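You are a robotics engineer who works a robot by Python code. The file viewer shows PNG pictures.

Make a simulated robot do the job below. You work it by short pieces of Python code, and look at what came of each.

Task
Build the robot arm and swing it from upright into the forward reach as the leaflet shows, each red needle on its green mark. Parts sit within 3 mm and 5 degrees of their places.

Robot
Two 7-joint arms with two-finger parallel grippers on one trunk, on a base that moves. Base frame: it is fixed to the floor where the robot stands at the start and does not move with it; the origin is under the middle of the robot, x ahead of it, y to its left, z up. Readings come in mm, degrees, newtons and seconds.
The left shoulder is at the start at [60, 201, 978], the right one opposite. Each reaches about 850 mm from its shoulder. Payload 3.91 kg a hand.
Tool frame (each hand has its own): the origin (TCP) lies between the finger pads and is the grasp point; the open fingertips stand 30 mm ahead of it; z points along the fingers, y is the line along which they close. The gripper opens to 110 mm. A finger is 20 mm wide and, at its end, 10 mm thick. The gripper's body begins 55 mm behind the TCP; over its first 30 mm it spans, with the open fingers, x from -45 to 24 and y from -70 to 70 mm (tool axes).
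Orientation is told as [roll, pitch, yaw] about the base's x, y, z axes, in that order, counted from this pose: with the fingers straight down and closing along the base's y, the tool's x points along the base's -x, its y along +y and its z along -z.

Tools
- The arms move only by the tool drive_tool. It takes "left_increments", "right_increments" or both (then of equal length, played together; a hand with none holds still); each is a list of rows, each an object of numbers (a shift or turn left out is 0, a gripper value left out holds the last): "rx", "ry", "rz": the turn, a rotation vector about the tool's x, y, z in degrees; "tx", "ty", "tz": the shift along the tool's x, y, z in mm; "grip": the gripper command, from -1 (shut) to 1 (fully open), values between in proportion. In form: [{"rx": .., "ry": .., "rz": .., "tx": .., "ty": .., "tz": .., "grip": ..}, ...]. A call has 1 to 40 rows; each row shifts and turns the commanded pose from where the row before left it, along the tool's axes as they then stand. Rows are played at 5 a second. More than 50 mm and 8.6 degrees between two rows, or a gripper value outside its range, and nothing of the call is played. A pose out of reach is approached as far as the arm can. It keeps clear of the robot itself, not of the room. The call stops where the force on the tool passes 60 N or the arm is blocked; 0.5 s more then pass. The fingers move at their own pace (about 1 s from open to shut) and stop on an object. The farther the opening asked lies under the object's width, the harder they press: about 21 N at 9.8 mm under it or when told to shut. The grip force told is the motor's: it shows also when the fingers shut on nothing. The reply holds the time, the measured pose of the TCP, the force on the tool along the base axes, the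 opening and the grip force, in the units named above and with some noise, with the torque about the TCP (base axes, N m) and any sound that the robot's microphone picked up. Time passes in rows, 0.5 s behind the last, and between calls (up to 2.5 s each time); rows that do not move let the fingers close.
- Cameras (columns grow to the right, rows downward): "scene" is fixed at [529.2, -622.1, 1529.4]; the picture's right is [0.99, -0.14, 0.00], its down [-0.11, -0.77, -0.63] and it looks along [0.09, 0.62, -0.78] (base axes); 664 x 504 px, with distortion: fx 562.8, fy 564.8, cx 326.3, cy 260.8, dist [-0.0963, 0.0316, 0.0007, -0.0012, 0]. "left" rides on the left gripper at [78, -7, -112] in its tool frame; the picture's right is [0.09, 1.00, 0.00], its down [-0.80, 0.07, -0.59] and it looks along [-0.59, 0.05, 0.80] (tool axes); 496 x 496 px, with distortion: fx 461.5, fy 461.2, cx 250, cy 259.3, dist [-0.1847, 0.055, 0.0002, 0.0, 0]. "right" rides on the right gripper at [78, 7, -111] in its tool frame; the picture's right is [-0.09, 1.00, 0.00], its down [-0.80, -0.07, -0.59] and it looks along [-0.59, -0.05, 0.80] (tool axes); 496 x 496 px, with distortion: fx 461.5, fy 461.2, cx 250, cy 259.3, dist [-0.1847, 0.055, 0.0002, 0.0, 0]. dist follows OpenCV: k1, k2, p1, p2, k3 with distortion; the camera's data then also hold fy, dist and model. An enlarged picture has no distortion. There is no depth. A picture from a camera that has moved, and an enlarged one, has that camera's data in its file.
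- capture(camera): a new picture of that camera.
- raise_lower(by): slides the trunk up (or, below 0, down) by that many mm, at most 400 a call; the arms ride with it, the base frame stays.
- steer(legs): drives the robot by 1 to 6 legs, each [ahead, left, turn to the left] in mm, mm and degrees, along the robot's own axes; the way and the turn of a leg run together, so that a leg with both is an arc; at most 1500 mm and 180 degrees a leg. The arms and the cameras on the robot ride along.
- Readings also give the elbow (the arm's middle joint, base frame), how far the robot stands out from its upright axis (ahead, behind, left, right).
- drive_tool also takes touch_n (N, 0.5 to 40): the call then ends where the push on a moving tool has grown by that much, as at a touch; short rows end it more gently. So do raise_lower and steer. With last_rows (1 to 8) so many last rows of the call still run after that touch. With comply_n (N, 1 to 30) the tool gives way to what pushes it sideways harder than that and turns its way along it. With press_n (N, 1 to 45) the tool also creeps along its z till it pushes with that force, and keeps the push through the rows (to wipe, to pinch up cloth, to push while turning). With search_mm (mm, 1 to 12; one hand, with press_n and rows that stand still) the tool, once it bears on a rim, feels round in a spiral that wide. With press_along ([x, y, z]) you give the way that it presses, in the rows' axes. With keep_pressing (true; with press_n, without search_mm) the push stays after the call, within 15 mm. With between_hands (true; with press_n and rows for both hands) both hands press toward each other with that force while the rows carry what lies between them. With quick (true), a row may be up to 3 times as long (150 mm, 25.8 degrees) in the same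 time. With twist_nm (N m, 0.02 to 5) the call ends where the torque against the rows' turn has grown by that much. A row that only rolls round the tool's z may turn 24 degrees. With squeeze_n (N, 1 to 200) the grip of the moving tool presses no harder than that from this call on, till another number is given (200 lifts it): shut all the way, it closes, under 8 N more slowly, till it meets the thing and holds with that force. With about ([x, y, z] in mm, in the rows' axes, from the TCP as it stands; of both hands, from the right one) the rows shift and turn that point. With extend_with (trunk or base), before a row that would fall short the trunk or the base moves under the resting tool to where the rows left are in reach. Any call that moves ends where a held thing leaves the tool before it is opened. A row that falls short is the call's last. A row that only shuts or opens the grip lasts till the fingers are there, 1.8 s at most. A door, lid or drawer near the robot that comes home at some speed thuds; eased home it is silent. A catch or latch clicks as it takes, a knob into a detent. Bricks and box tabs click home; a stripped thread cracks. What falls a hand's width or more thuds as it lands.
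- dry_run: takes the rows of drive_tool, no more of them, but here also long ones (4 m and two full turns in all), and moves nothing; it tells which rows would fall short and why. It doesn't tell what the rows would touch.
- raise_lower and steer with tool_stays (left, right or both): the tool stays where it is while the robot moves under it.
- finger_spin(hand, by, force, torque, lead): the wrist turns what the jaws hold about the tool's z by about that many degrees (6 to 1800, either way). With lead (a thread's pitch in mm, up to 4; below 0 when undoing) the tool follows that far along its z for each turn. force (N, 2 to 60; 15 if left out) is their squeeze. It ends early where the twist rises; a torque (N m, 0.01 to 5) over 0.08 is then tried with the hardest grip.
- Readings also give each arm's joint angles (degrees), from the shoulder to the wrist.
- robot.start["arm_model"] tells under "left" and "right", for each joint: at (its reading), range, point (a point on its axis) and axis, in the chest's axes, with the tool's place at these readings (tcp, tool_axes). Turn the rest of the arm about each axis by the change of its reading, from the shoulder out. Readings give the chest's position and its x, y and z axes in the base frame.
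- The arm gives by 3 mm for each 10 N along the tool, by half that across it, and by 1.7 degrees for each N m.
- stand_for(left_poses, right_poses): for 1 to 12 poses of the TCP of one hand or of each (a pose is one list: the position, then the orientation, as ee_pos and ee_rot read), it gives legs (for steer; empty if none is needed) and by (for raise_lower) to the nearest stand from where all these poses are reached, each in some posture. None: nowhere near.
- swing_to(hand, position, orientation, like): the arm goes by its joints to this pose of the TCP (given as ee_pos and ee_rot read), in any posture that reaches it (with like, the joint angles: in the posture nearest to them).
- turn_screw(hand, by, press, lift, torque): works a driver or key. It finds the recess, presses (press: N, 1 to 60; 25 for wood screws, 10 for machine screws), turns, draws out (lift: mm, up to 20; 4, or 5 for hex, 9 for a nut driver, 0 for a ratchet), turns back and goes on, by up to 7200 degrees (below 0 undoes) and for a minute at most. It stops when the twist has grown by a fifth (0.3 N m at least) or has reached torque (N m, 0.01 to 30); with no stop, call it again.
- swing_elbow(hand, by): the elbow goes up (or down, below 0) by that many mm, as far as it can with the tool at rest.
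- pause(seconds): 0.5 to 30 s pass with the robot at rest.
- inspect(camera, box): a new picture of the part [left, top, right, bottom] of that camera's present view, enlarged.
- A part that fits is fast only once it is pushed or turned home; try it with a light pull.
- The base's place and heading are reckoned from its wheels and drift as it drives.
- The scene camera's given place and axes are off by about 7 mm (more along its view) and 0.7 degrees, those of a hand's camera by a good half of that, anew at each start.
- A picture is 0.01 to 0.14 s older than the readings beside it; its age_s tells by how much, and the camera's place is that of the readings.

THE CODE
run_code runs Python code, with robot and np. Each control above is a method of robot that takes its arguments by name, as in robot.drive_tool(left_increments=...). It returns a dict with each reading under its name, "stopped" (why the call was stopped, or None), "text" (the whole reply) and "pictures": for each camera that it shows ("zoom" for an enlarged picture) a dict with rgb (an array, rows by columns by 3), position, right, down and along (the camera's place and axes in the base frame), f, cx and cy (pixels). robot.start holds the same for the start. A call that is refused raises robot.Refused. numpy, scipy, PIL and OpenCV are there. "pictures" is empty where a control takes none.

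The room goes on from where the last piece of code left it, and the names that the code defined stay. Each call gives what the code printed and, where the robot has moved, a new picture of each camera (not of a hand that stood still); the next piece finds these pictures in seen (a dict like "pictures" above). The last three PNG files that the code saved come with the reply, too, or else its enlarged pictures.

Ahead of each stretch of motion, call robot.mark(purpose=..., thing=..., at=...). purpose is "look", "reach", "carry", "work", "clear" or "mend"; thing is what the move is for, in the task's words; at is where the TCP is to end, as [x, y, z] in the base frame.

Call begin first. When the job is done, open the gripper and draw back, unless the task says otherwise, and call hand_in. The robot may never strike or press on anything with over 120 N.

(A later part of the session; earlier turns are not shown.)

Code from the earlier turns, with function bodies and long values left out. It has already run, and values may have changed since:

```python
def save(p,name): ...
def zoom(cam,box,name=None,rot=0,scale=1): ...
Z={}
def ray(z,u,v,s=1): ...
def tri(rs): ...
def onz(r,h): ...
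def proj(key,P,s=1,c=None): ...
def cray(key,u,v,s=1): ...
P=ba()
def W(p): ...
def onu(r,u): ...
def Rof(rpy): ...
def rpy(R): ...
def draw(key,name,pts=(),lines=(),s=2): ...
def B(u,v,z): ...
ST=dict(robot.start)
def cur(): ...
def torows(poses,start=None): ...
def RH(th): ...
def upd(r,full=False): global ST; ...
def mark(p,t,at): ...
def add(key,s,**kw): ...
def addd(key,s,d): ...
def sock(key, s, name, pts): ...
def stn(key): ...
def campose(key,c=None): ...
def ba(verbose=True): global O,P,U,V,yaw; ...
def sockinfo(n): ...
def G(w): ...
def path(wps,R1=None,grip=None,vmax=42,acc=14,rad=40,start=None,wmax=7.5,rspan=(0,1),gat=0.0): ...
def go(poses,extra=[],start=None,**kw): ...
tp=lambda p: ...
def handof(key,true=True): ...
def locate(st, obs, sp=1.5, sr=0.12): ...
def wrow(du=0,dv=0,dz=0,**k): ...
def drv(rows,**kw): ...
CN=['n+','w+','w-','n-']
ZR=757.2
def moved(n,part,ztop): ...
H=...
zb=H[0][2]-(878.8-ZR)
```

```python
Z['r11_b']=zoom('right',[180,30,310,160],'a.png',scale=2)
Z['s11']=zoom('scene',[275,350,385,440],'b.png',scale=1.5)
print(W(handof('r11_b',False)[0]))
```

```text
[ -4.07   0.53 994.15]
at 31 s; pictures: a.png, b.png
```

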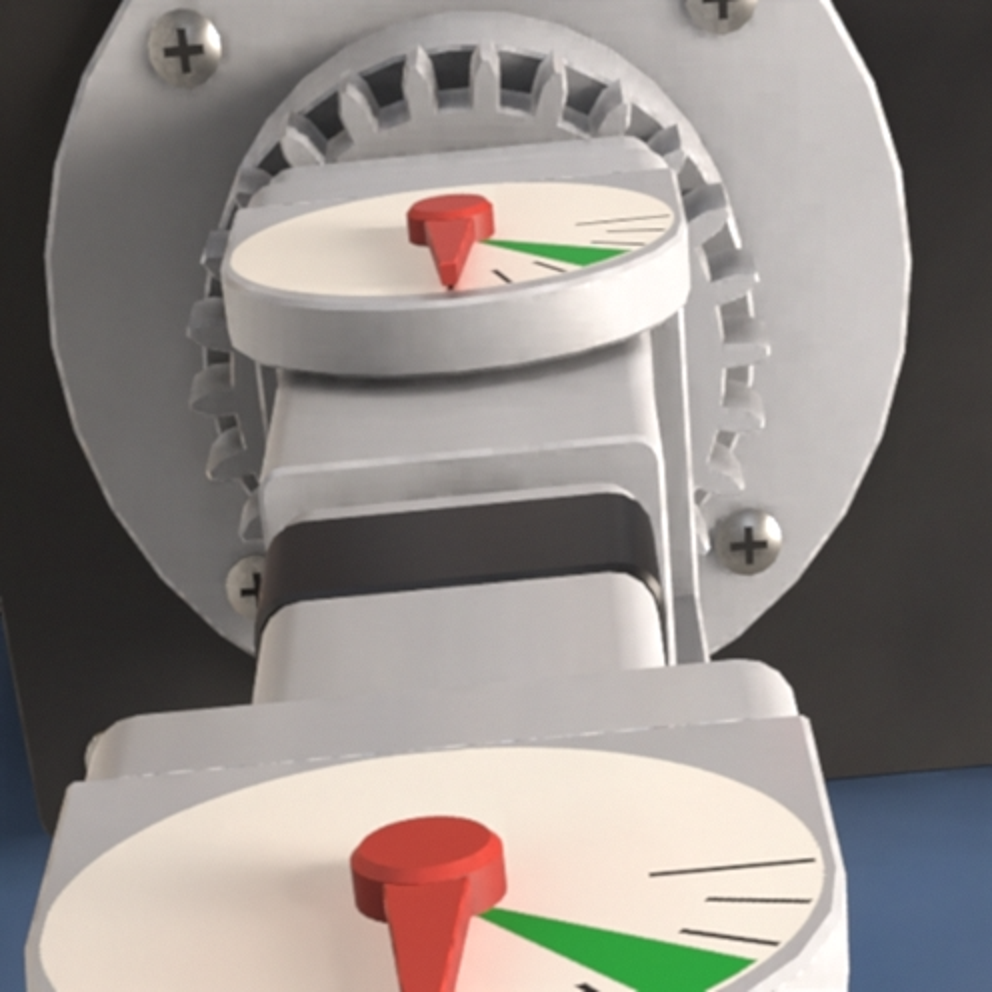

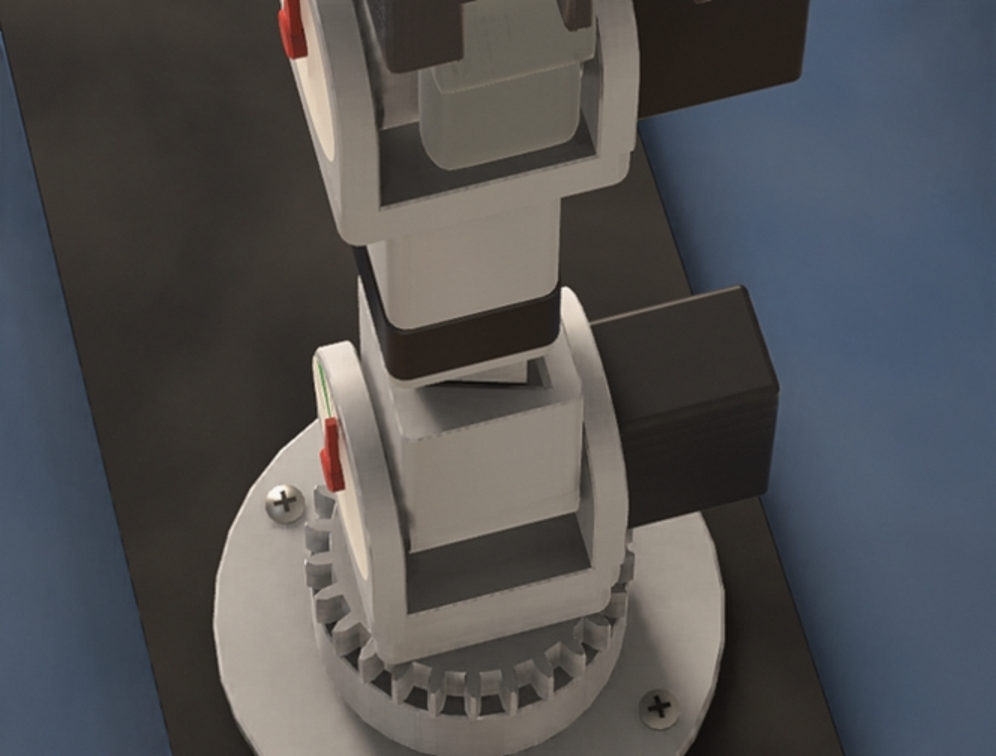

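```python
H=locate('r11',[('r11_b',P['f++'],749,545,2),('r11_b',P['f--'],183,50,2),('r11_b',P['f+-'],256,591,2),('r11_b',moved('turhub','tur',859.2),450,208,2)])
zb=H[0][2]-(878.8-ZR); print(zb)
print('now sides',[W(onz(cray('r11_b',*q,2),zb+17)) for q in [(254,638),(666,608)]])
for h in (858.2,859.2): print('peg',[W(onz(cray('s11',*q,1.5),h)) for q in [(526,382),(450,379)]])
print('sock inner',[W(onz(cray('s11',*q,1.5),857.8)) for q in [(545,387),(534,360)]])
print('bar bottom',[W(onz(cray('s11',*q,1.5),zb)) for q in [(413,384),(545,353),(384,364),(560,337)]])
```

```text
located [ -3.36   0.49 993.55] [ 0.3  -0.23  7.07] cost 2.8 [-0.33 -0.    0.9  -0.09  0.15 -0.03]
871.9522617293247
now sides [array([-12.2 , -13.62, 888.95]), array([-11.69,  13.86, 888.95])]
peg [array([  6.27,  -9.61, 858.2 ]), array([ -4.89,  -6.08, 858.2 ])]
peg [array([  6.13, -10.07, 859.2 ]), array([ -5.01,  -6.55, 859.2 ])]
sock inner [array([  8.92, -10.99, 857.8 ]), array([  8.5 ,  -6.23, 857.8 ])]
bar bottom [array([-12.17, -11.77, 871.95]), array([  8.4 , -12.1 , 871.95]), array([-15.57,  -7.49, 871.95]), array([ 11.31, -10.16, 871.95])]
at 31 s; pictures: none, as the robot has not moved
```

```python
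r=drv([wrow(2.0,0,0.6),wrow(dz=-2)]+[wrow(dz=-3)]*5,touch_n=8)
```

```text
clock: 32.8
right_ee_pos: [579.9, -300.9, 979.4]
right_ee_rot: [-0.1, -0.3, 6.9]
right_contact_force: [0.1, 0.5, -0.1]
right_wrist_torque: [-0.07, -0.06, 0.02]
right_grip_width: 30.1
right_grasp_force: 20.8
right_joint angles: [6.1, 19.8, -0.4, 97.6, -22.6, 61.8, -2.8]
right_elbow: [302.9, -320.1, 1329.1]
right joints allow a turn about the tool's z of: [240.0, -180.0]
robot x, y, heading: [130.5, 0.3, -0.0]
chest position: [128.7, 2.3, 1038.0]
heard: snap
stopped in row 7 (right hand): the force on the tool changed by as much as was asked; the commanded pose now lies on the row's line, as far along as the tool got
W [ -1.32   1.22 979.4 ] stopped stopped in row 7 (right hand): the force on the tool changed by as much as was asked; the commanded pose now lies on the row's line, as far along as the tool got
at 33 s; pictures: scene, right
```

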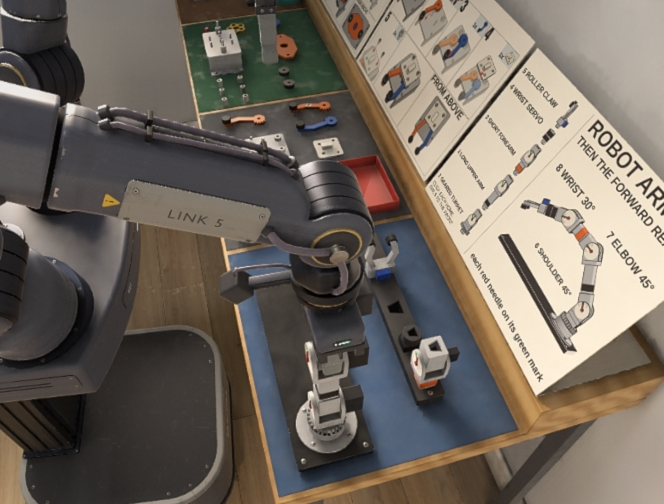

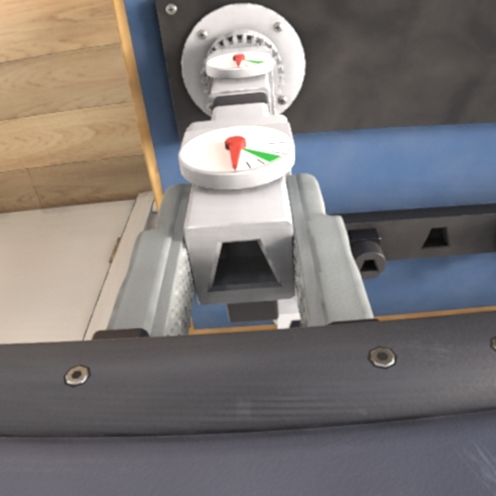

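```python
r=drv([wrow(dz=-2),wrow(dz=-2),{},wrow(dz=3),wrow(dz=3.3),{},{}])
for a,b in [((613,131),(583,875)),((645,185),(425,885))]:
    p,e=tri([cray('s_up',*a,1.5),cray('r7_up',*b,2)]); print(W(p)-[160.2,315.6,ZR-859.2],e)
Z['s12']=zoom('scene',[200,230,380,350]); T,Rr=cur(); tp=lambda p:T+Rr@np.array(p,float)
draw('s12','a.png',pts=[tp([78,7,-111])],lines=[[tp([x,y,-120]) for x,y in [(78,-8),(108,-8),(108,22),(78,22),(78,-8)]]],s=2)
```

```text
clock: 34.3
right_ee_pos: [579.7, -301.0, 979.4]
right_ee_rot: [-0.1, -0.3, 6.9]
right_contact_force: [2.2, 0.2, -7.0]
right_mean force: [2.4, 0.3, -6.17]
right_wrist_torque: [-0.08, -0.1, -0.05]
right_grip_width: 30.1
right_grasp_force: 20.6
right_joint angles: [6.1, 19.6, -0.4, 97.8, -22.6, 61.7, -2.8]
right_elbow: [301.8, -321.2, 1332.0]
right joints allow a turn about the tool's z of: [240.0, -180.0]
robot x, y, heading: [130.5, 0.3, -0.0]
chest position: [131.4, 1.6, 1037.1]
W [ -1.53   1.15 979.4 ] stopped None
[ 48.28   9.73 958.06] [0.36, 0.36]
[ 47.85  -9.55 959.71] [0.36, 0.36]
at 34 s; pictures: scene, a.png
```

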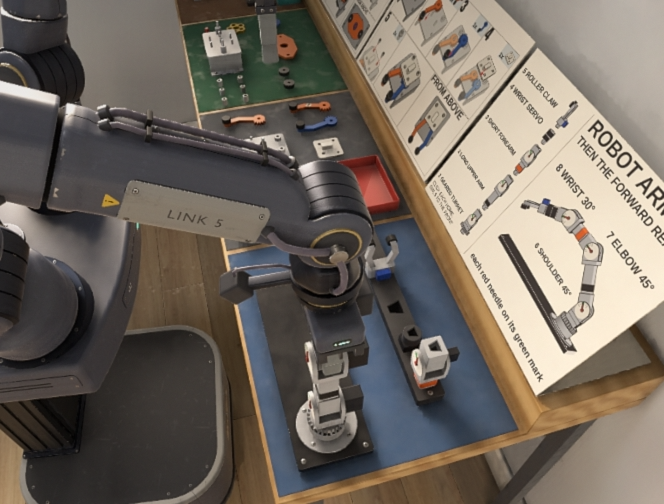

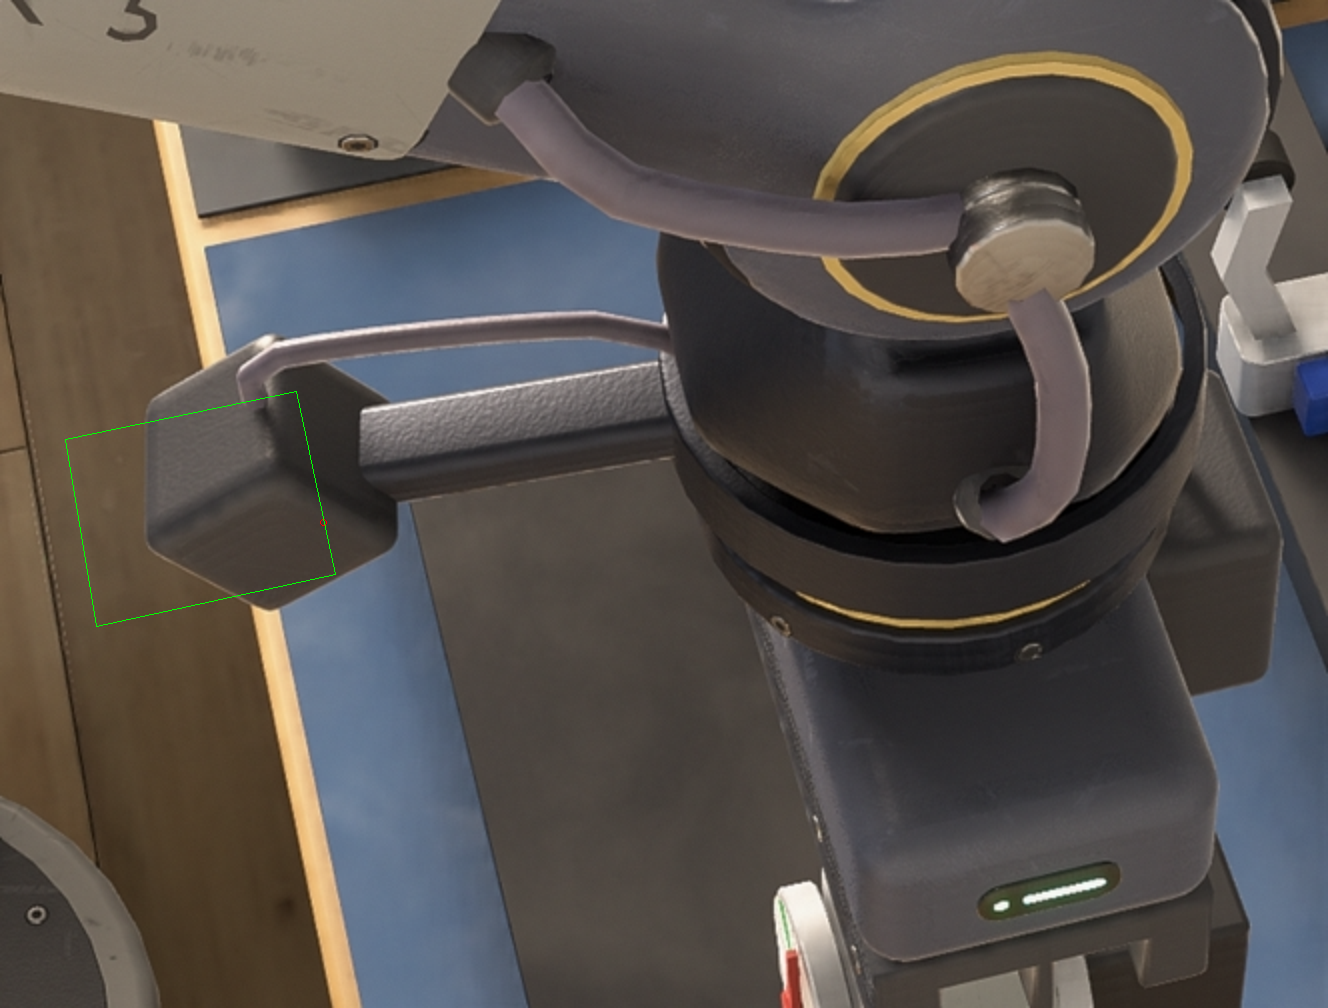

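```python
mark('clear','long upper arm',B(0,0,1030))
r=drv([wrow(dz=-2,grip=G(54)),{},{}])
mark('reach','short forearm',B(160.1,25.2,851))
RD=Rof([0,0,7.05])
r=go(path([B(-1,0.5,1062),B(160.1,25.2,1030),B(160.1,25.2,898)],RD,rad=[42,70],start=(B(-1.5,0.8,979.6),Rof([0,-0.2,6.95]))))
Z['r13_f']=zoom('right',[130,40,370,280],'a.png',scale=2)
print(W(handof('r13_f',False)[0]))
Z['s13']=zoom('scene',[290,290,470,430],'b.png',scale=1.5)
```

```text
clock: 35.3
right_ee_pos: [580.2, -301.8, 981.5]
right_ee_rot: [-0.1, -0.3, 6.9]
right_contact_force: [0.1, 0.0, -0.1]
right_mean force: [-0.04, 0.02, 0.05]
right_wrist_torque: [-0.03, -0.02, -0.01]
right_grip_width: 54.1
right_grasp_force: 0.1
right_joint angles: [6.0, 19.7, -0.4, 97.6, -22.6, 61.9, -2.8]
right_elbow: [304.1, -319.4, 1332.4]
right joints allow a turn about the tool's z of: [240.0, -180.0]
robot x, y, heading: [130.4, 0.3, -0.0]
chest position: [130.6, 1.0, 1037.6]
W [ -1.13   0.29 981.5 ] stopped None
clock: 38.1
right_ee_pos: [737.8, -255.3, 898.7]
right_ee_rot: [-0.1, 0.0, 7.0]
right_contact_force: [-0.8, 0.0, 1.0]
right_wrist_torque: [0.04, -0.01, -0.02]
right_grip_width: 54.1
right_grasp_force: 0.2
right_joint angles: [3.1, 51.4, 0.0, 63.1, -22.0, 66.0, -0.9]
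right_elbow: [452.0, -285.5, 1231.3]
right joints allow a turn about the tool's z of: [210.0, -190.0]
robot x, y, heading: [130.5, 0.3, -0.0]
chest position: [130.3, 0.4, 1038.6]
W [160.99  27.1  898.7 ] aim [160.1  25.2 898. ]
[160.75  26.59 897.87]
at 38 s; pictures: scene, right, a.png, b.png
```

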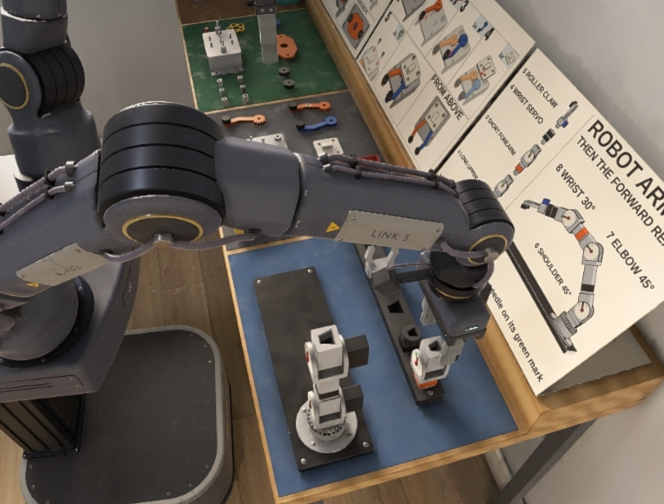

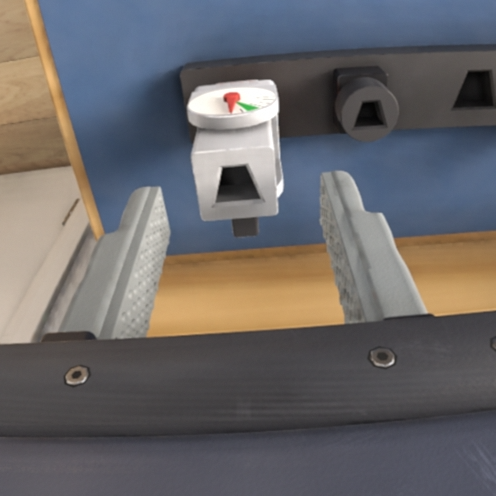

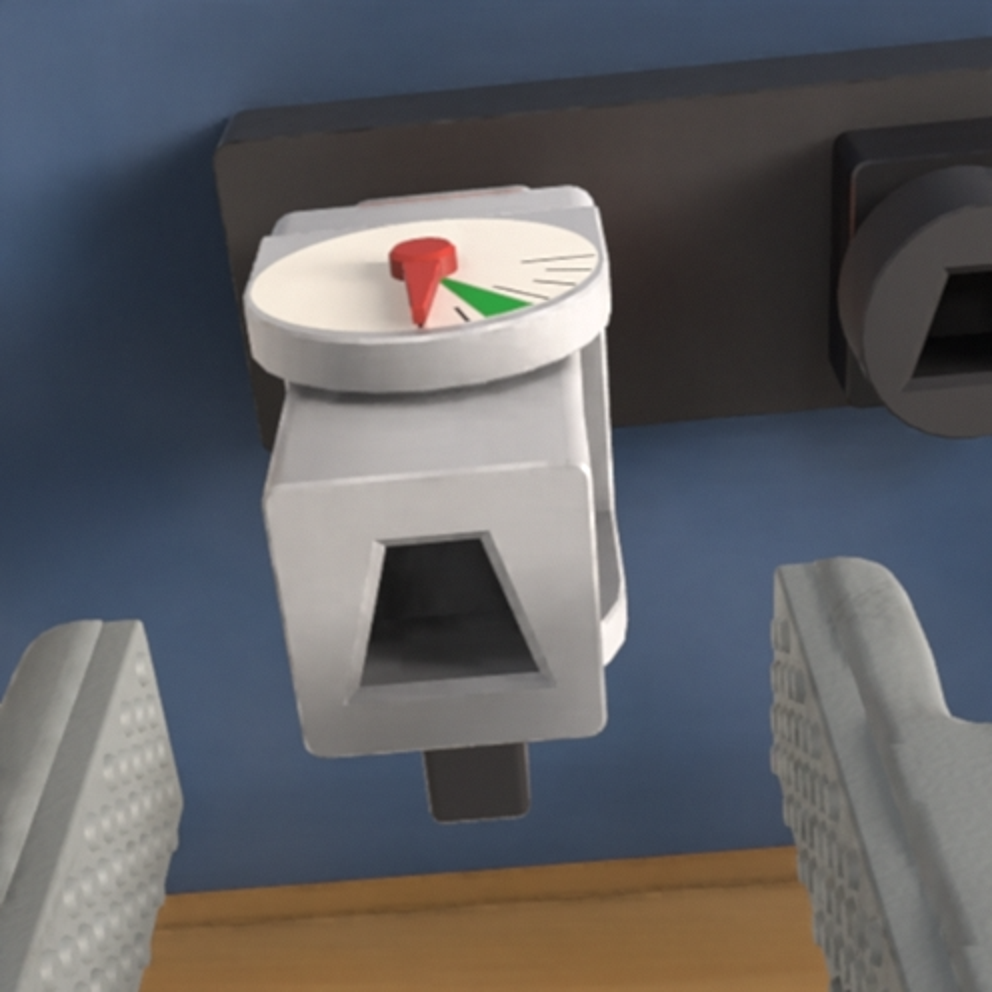

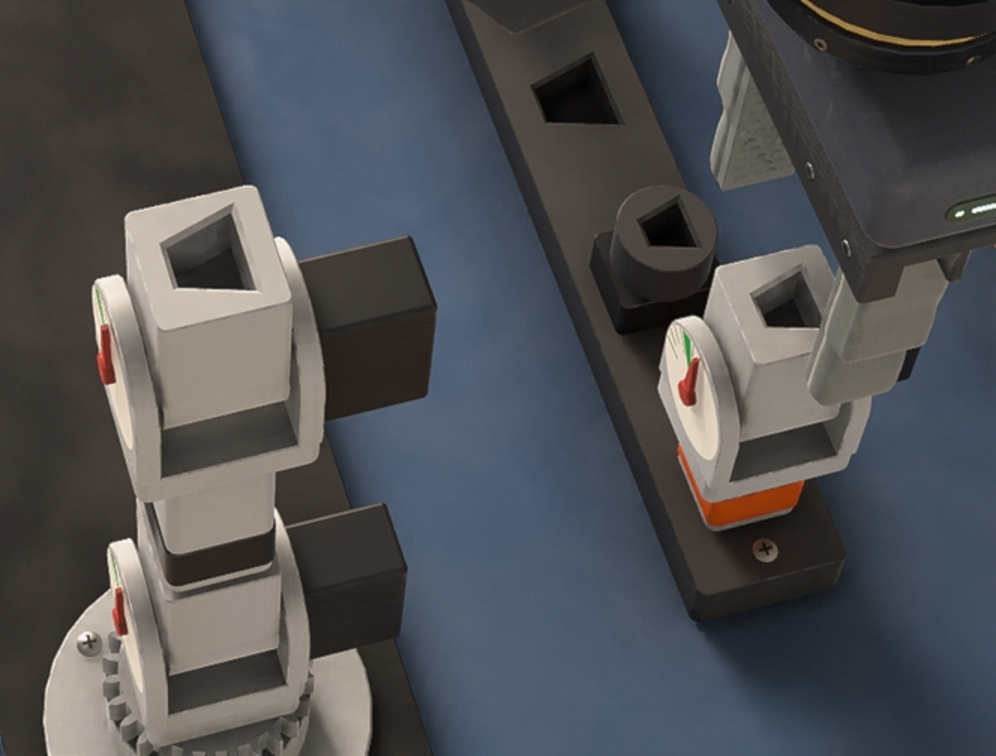

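```python
H=locate('r13',[('r13_f',P['fore'+c],*q,2) for c,q in zip(CN,[(489,531),(557,688),(344,703),(374,539)])]+[('r13_f',P['servow-'],903,391,2)])
for h in (984,985,986): print(h,np.mean([W(onz(cray('s13',*q,1.5),h)) for q in [(159,243),(236,202),(261,291),(173,289)]],0))
r=go(path([B(160.1,25.2,851)],RD,acc=8,start=H))
Z['r14_f']=zoom('right',[130,60,430,360],'a.png',scale=2)
print(W(handof('r14_f',False)[0]))
```

```text
located [161.16  27.5  896.77] [0.02 0.19 6.88] cost 5.8 [ 0.97 -0.34  1.08  0.02 -0.01 -0.04]
984 [ -0.11   1.9  984.  ]
985 [ -0.27   1.31 985.  ]
986 [ -0.43   0.72 986.  ]
clock: 39.4
right_ee_pos: [736.0, -258.8, 849.2]
right_ee_rot: [-0.1, 0.1, 7.0]
right_contact_force: [0.9, 0.4, 0.7]
right_wrist_torque: [-0.01, 0.01, -0.01]
right_grip_width: 54.1
right_grasp_force: 0.0
right_joint angles: [4.8, 55.4, -0.7, 64.6, -22.5, 60.2, -0.8]
right_elbow: [467.3, -286.4, 1208.8]
right joints allow a turn about the tool's z of: [210.0, -190.0]
robot x, y, heading: [130.5, 0.3, -0.0]
chest position: [130.3, 0.4, 1038.6]
W [158.77  23.85 849.2 ] aim [160.1  25.2 851. ]
[160.08  23.72 849.13]
at 39 s; pictures: scene, right, a.png
```

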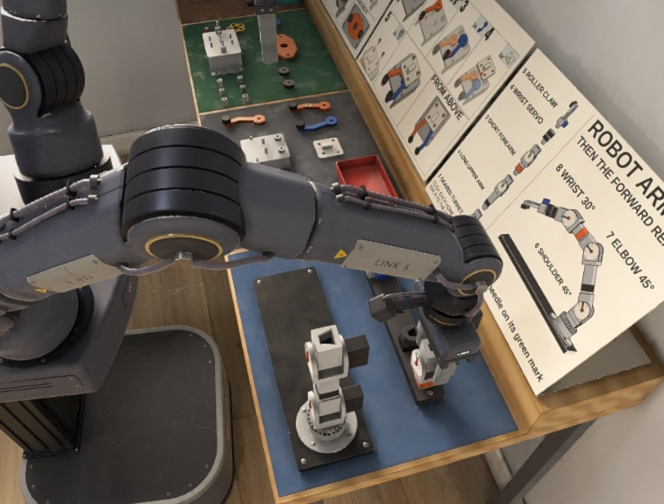

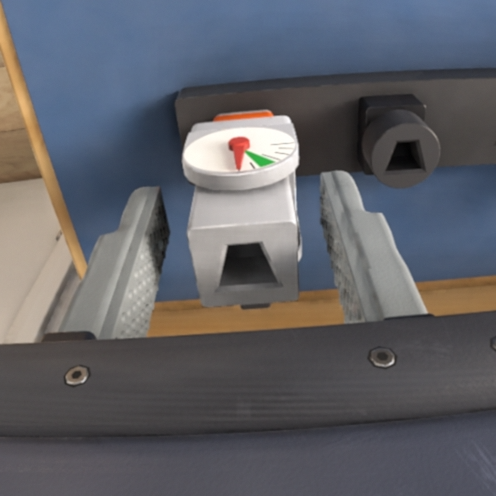

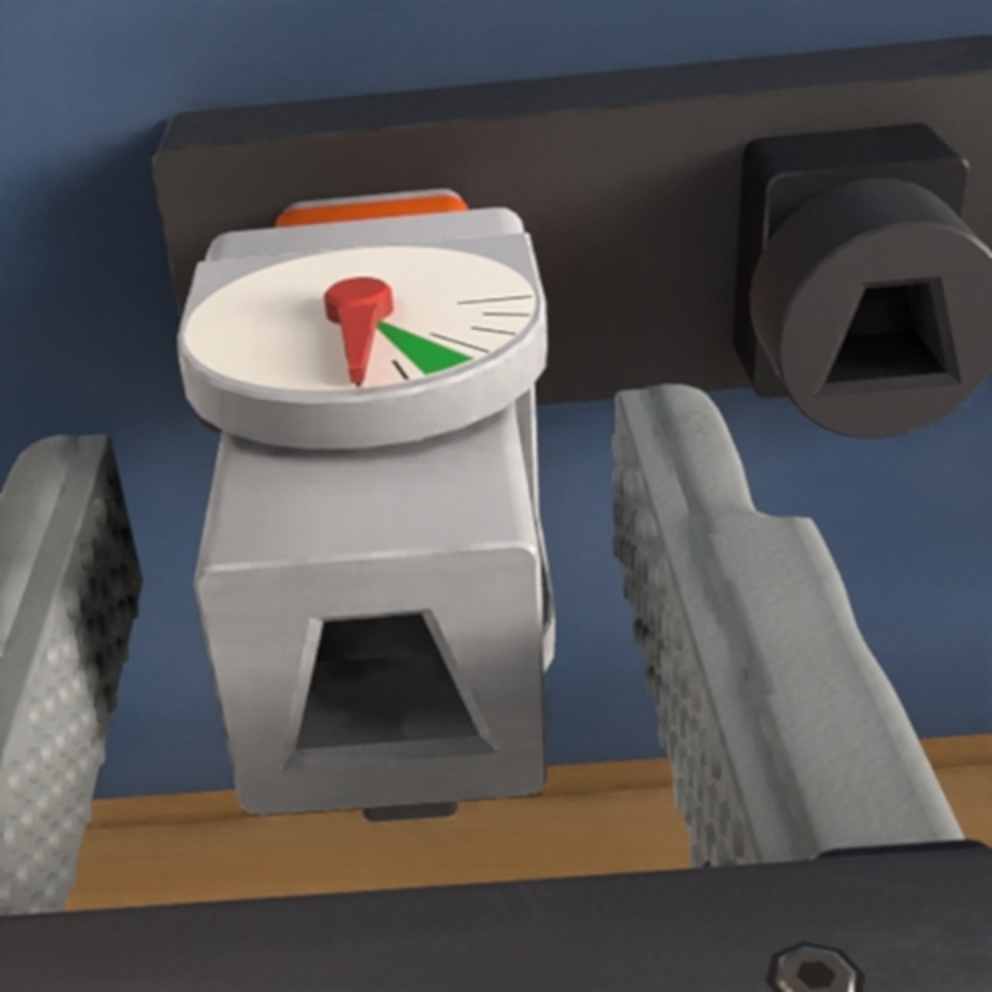

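```python
H=locate('r14',[('r14_f',P['fore'+c],*q,2) for c,q in zip(CN,[(433,608),(499,752),(282,767),(310,618)])]+[('r14_f',P['servo'+c],*q,2) for c,q in zip(CN,[(942,278),(964,387),(814,396),(862,283)])])
d=np.array([160.1,25.2,0])-W(H[0]); ZG=H[0][2]; UOFF=d[0]; print(d)
r=drv([wrow(0,np.clip(d[1],-3,3),grip=-1),{},{},{},{}])
if 24<ST['right_grip_width']<34:
    mark('carry','short forearm',B(0,0,985+ZG-ZR))
    r=drv([dict(tz=-4),dict(tz=-7),dict(tz=-8)],touch_n=15)
    if not r['stopped']:
        Z['r15_f']=zoom('right',[130,60,430,360]); S=handof('r15_f',False); S=((S[0]+cur()[0])/2,S[1])
        zh=985+ZG-ZR+23
        r=go(path([B(152,25,zh+22),B(-UOFF,1.5,zh+22),B(-UOFF,1.5,zh)],RD,rad=[76,18],start=S),extra=[{}])
        Z['r16_b']=zoom('right',[175,20,315,160],'a.png',scale=2)
        Z['s16']=zoom('scene',[275,295,385,385],'b.png',scale=1.5)
        print(W(handof('r16_b',False)[0]))
```

```text
located [159.42  23.92 848.64] [0.09 0.21 6.93] cost 7.5 [ 0.13 -0.62  0.    0.09  0.   -0.1 ]
[   0.68    1.28 -848.64]
clock: 40.5
right_ee_pos: [735.5, -256.9, 849.5]
right_ee_rot: [0.1, 0.4, 6.9]
right_contact_force: [0.7, 0.2, 2.6]
right_mean force: [-0.32, -0.04, 1.11]
right_wrist_torque: [-0.01, 0.0, 0.01]
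right_grip_width: 30.1
right_grasp_force: 21.3
right_joint angles: [4.6, 55.4, -0.7, 64.4, -22.4, 60.5, -0.7]
right_elbow: [465.9, -285.5, 1210.0]
right joints allow a turn about the tool's z of: [210.0, -190.0]
robot x, y, heading: [130.5, 0.3, -0.0]
chest position: [130.1, 0.4, 1038.7]
W [158.51  25.79 849.5 ] stopped None
clock: 41.8
right_ee_pos: [736.4, -255.4, 866.9]
right_ee_rot: [0.1, 0.4, 6.9]
right_contact_force: [0.2, 0.2, -0.6]
right_wrist_torque: [0.02, 0.03, -0.02]
right_grip_width: 30.0
right_grasp_force: 20.4
right_joint angles: [4.0, 54.0, -0.6, 63.8, -22.1, 62.6, -0.9]
right_elbow: [460.7, -284.8, 1215.2]
right joints allow a turn about the tool's z of: [210.0, -190.0]
robot x, y, heading: [130.5, 0.3, -0.0]
chest position: [130.3, 0.4, 1038.6]
W [159.59  27.17 866.9 ] stopped None
clock: 44.7
right_ee_pos: [580.9, -299.5, 1098.7]
right_ee_rot: [0.0, -0.1, 6.9]
right_contact_force: [-0.5, -0.5, -0.5]
right_wrist_torque: [-0.02, -0.01, -0.02]
right_grip_width: 30.0
right_grasp_force: 21.2
right_joint angles: [-0.3, 13.9, -1.2, 84.1, -20.0, 82.1, -4.9]
right_elbow: [266.2, -312.4, 1349.1]
right joints allow a turn about the tool's z of: [180.0, -170.0]
robot x, y, heading: [130.5, 0.3, -0.0]
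chest position: [129.8, 0.2, 1038.6]
W [  -0.15    2.49 1098.7 ] aim [  -0.68    1.5  1099.44]
[  -0.64   -0.67 1099.47]
at 45 s; pictures: scene, right, a.png, b.png
```

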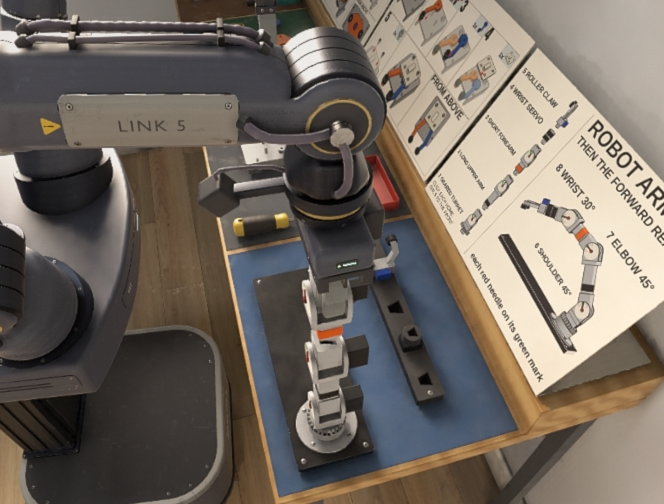

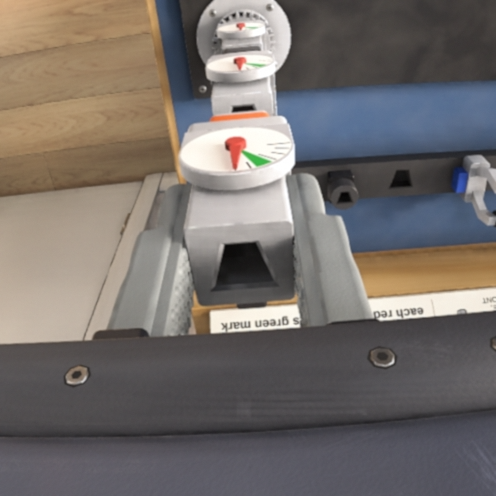

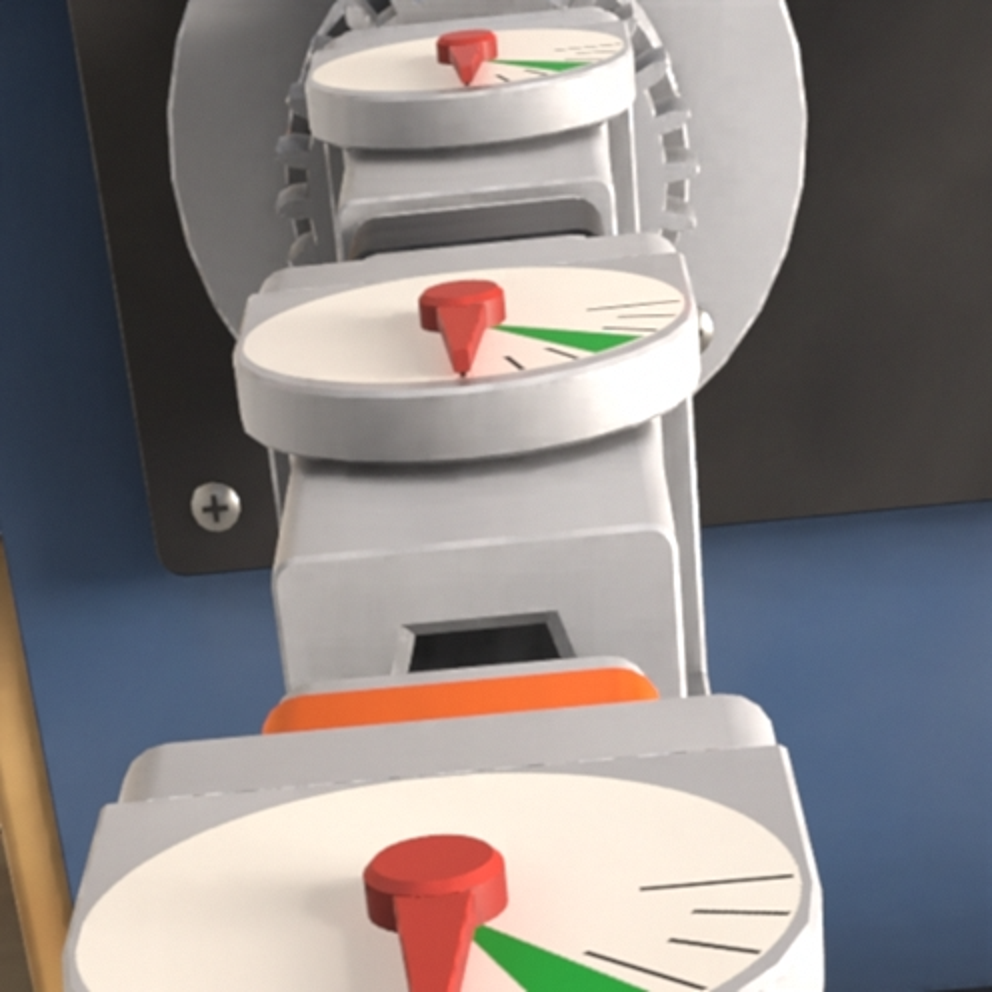

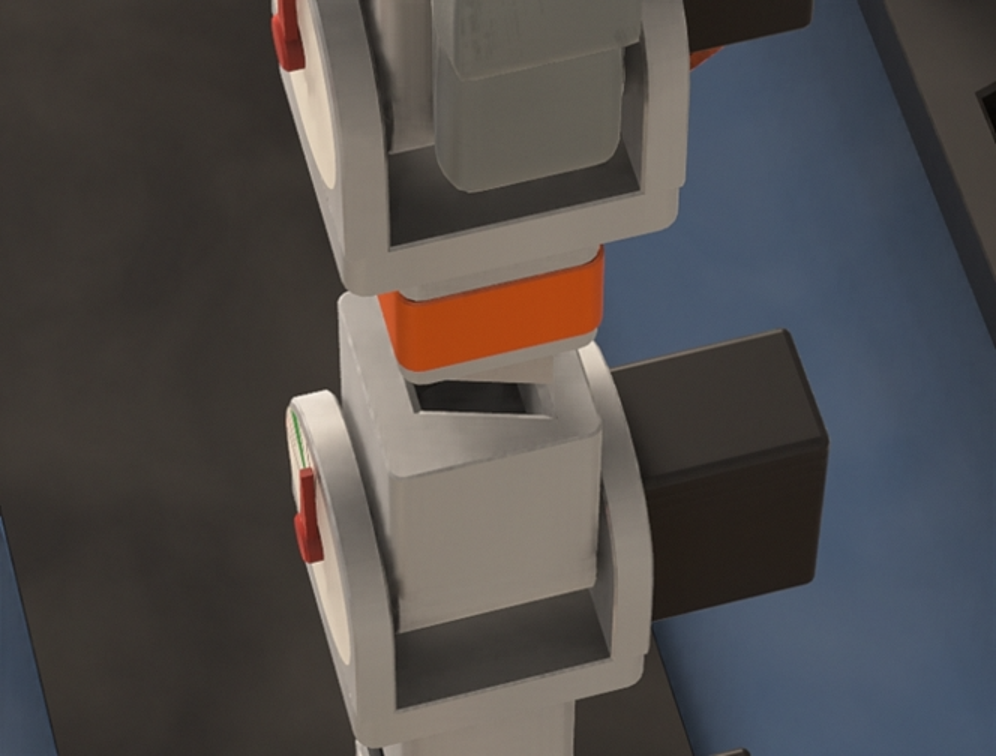

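```python
H=locate('r16',[('r16_b',P['p+-'],216,509,2),('r16_b',moved('turhub','tur',859.2),467,38,2)],sp=0.8)
print('socket hand cam',[W(onz(cray('r16_b',*q,2),985)) for q in [(557,610),(400,625)]])
p,e=tri([cray('r16_b',400,625,2),cray('s16',413,414,1.5)]); print('n-',W(p),e)
for nm,a,b,c in [('upper',(246,295),(683,253),(355,714)),('fore',(101,805),(786,745),(339,254))]:
    p,e=tri([cray('r16_b',*a,2),cray('s16',*c,1.5)]); q=onz(cray('r16_b',*b,2),p[2]); print(nm,'bridge corner',W(p),e,W((p+q)/2))
zb=H[0][2]-(ZG-ZR); print(zb)
print('now sides',[W(onz(cray('r16_b',*q,2),zb+5)) for q in [(263,732),(659,700)]])
print('rack sides',[W(onz(cray('r14_f',*q,2),ZR+5))-[160.1,25.2,0] for q in [(276,226),(468,209)]])
print('edge',W(onz(cray('r16_b',460,668,2),zb)),W(onz(cray('r14_f',372,194,2),ZR))-[160.1,25.2,0])
for h in (zb-14,zb-15): print('peg',[W(onz(cray('s16',*q,1.5),h)) for q in [(552,383),(440,379)]])
print('sock',[W(onz(cray('s16',*q,1.5),985)) for q in [(559,419),(413,414)]],'inner',W(onz(cray('s16',548,414,1.5),983.7)))
```

```text
located [  -0.61    0.06 1099.14] [ 0.17 -0.1   6.87] cost 1.0 [ 0.45 -0.13  0.25  0.04  0.12  0.04]
socket hand cam [array([ -8.72,   6.41, 985.  ]), array([ -8.71,  -5.38, 985.  ])]
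n- [ -9.31  -5.35 986.29] [0.19, 0.19]
upper bridge corner [-21.65 -18.58 932.87] [0.04, 0.04] [-21.59   0.34 932.87]
fore bridge corner [ -21.38  -18.84 1050.46] [0.24, 0.24] [ -21.17    0.   1050.46]
1007.7049753626667
now sides [array([ -11.23,  -13.62, 1012.7 ]), array([ -10.9 ,   12.95, 1012.7 ])]
rack sides [array([-11.76, -13.47, 762.2 ]), array([-11.68,  13.27, 762.2 ])]
edge [ -12.61   -0.25 1007.7 ] [-13.34   0.08 757.2 ]
peg [array([  8.04,  -9.91, 993.7 ]), array([ -5.84,  -5.54, 993.7 ])]
peg [array([  8.22,  -9.33, 992.7 ]), array([ -5.69,  -4.96, 992.7 ])]
sock [array([  8.99, -10.4 , 985.  ]), array([ -9.3 ,  -4.68, 985.  ])] inner [  8.03  -8.56 983.7 ]
at 45 s; pictures: none, as the robot has not moved
```

```python
mark('work','short forearm',B(-1,0.6,1076.5))
r=drv([wrow(-0.4,0.6,-3)]+[wrow(dz=-3)]*8,touch_n=8)
if 'snap' in r['text']:
    r=drv([wrow(dz=-2),wrow(dz=-2),{},wrow(dz=3),wrow(dz=3.5),{},{}])
```

```text
clock: 47.2
right_ee_pos: [580.1, -300.4, 1079.2]
right_ee_rot: [0.0, -0.1, 6.9]
right_contact_force: [1.1, 0.0, -0.6]
right_wrist_torque: [0.08, -0.03, -0.02]
right_grip_width: 30.0
right_grasp_force: 21.4
right_joint angles: [0.4, 14.3, -1.5, 87.0, -20.0, 78.4, -4.8]
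right_elbow: [271.7, -315.3, 1344.9]
right joints allow a turn about the tool's z of: [180.0, -170.0]
robot x, y, heading: [130.5, 0.3, -0.0]
chest position: [130.5, -0.2, 1037.3]
heard: snap
stopped in row 9 (right hand): the force on the tool changed by as much as was asked; the commanded pose now lies on the row's line, as far along as the tool got
W [  -1.06    1.69 1079.2 ] stopped stopped in row 9 (right hand): the force on the tool changed by as much as was asked; the commanded pose now lies on the row's line, as far along as the tool got
clock: 48.6
right_ee_pos: [579.8, -300.9, 1079.2]
right_ee_rot: [0.1, -0.4, 7.1]
right_contact_force: [4.3, 3.3, -5.5]
right_mean force: [4.09, 4.05, -5.88]
right_wrist_torque: [0.11, -0.1, -0.06]
right_grip_width: 30.0
right_grasp_force: 20.7
right_joint angles: [0.5, 14.0, -1.6, 87.3, -19.9, 78.3, -5.0]
right_elbow: [268.2, -310.7, 1345.6]
right joints allow a turn about the tool's z of: [180.0, -170.0]
robot x, y, heading: [130.5, 0.4, -0.0]
chest position: [129.8, 1.8, 1036.7]
W [  -1.42    1.24 1079.2 ] stopped None
at 49 s; pictures: scene, right
```

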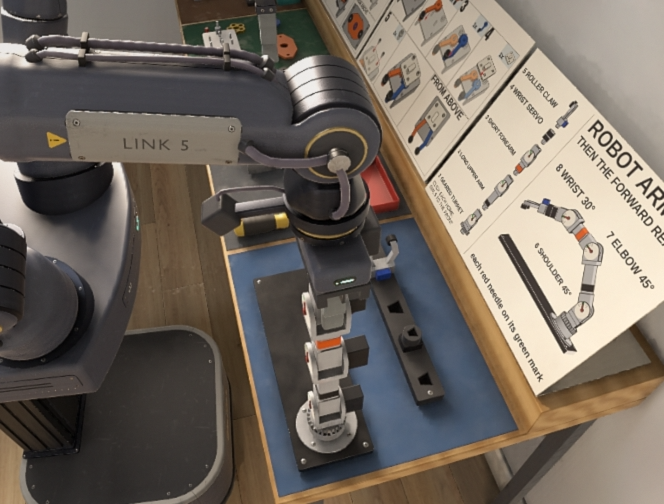

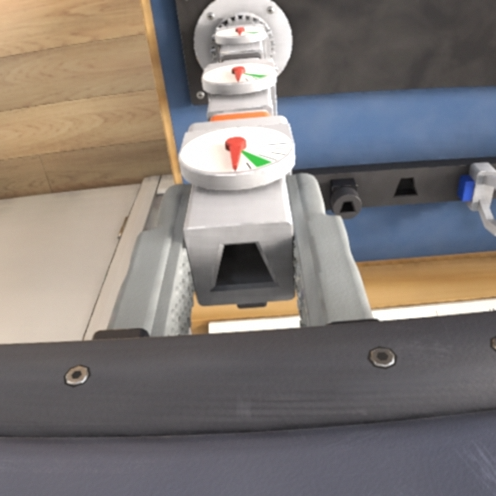

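```python
print([W(onz(cray('r2_servo',*q,2),772)) for q in [(275,305),(724,268),(828,745),(500,252)]],[W(onz(cray('r2_servo',*q,2),790)) for q in [(228,620),(750,630)]])
mark('clear','short forearm',B(0,0,1130))
r=drv([wrow(dz=-2,grip=G(54)),{},{},wrow(dz=6),wrow(dz=15),wrow(dz=20),wrow(dz=14)])
Z['r17_b']=zoom('right',[140,20,380,260],'a.png',scale=2)
mark('reach','wrist servo',B(160,90,791))
r=upd(robot.steer(legs=[[0,100,0]]),True); print(W(cur()[0]),W(np.array(r['right_elbow'])))
Z['s18']=zoom('scene',[265,250,405,450],'b.png',scale=2)
```

```text
[array([146.02,  76.69, 772.  ]), array([146.25, 102.98, 772.  ]), array([175.39, 102.3 , 772.  ]), array([144.22,  90.43, 772.  ])] [array([157.72,  75.7 , 790.  ]), array([160.91, 104.59, 790.  ])]
clock: 50.5
right_ee_pos: [580.0, -303.7, 1134.6]
right_ee_rot: [0.2, -0.1, 7.6]
right_contact_force: [-0.4, 0.4, 0.5]
right_wrist_torque: [0.01, 0.0, -0.01]
right_grip_width: 53.8
right_grasp_force: 0.1
right_joint angles: [-1.3, 13.0, -0.6, 78.7, -19.7, 88.3, -6.1]
right_elbow: [265.5, -312.0, 1350.7]
right joints allow a turn about the tool's z of: [180.0, -170.0]
robot x, y, heading: [130.5, 0.3, -0.0]
chest position: [130.1, 1.0, 1038.0]
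W [  -1.56   -1.57 1134.6 ] stopped None
clock: 51.7
left_ee_pos: [554.3, 230.9, 1135.6]
left_ee_rot: [0.1, 0.2, -0.3]
left_contact_force: [0.3, 0.2, -0.6]
left_wrist_torque: [0.02, -0.01, 0.01]
left_grip_width: 109.9
left_grasp_force: 0.0
left_joint angles: [-26.6, 16.9, -1.7, 84.7, -17.6, 87.3, 27.1]
left_elbow: [275.1, 375.4, 1357.8]
right_ee_pos: [579.5, -203.8, 1136.1]
right_ee_rot: [0.3, -0.1, 7.3]
right_contact_force: [0.1, 0.1, -0.1]
right_wrist_torque: [0.01, -0.03, -0.04]
right_grip_width: 53.8
right_grasp_force: 0.1
right_joint angles: [-1.3, 13.0, -0.7, 78.6, -19.8, 88.4, -6.2]
right_elbow: [265.4, -207.3, 1349.2]
trunk travel left (down, up): [-482.0, 108.0]
robot x, y, heading: [129.6, 106.4, -0.4]
stands out: [497.0, 287.0, 341.0, 377.0]
chest position: [131.0, 101.6, 1037.2]
chest axes: [[1.0, -0.0009, -0.0016], [0.0009, 1.0, 0.0018], [0.0016, -0.0018, 1.0]]
[  10.2    97.64 1136.1 ] [-301.95  132.71 1349.2 ]
at 52 s; pictures: scene, right, left, a.png, b.png
```

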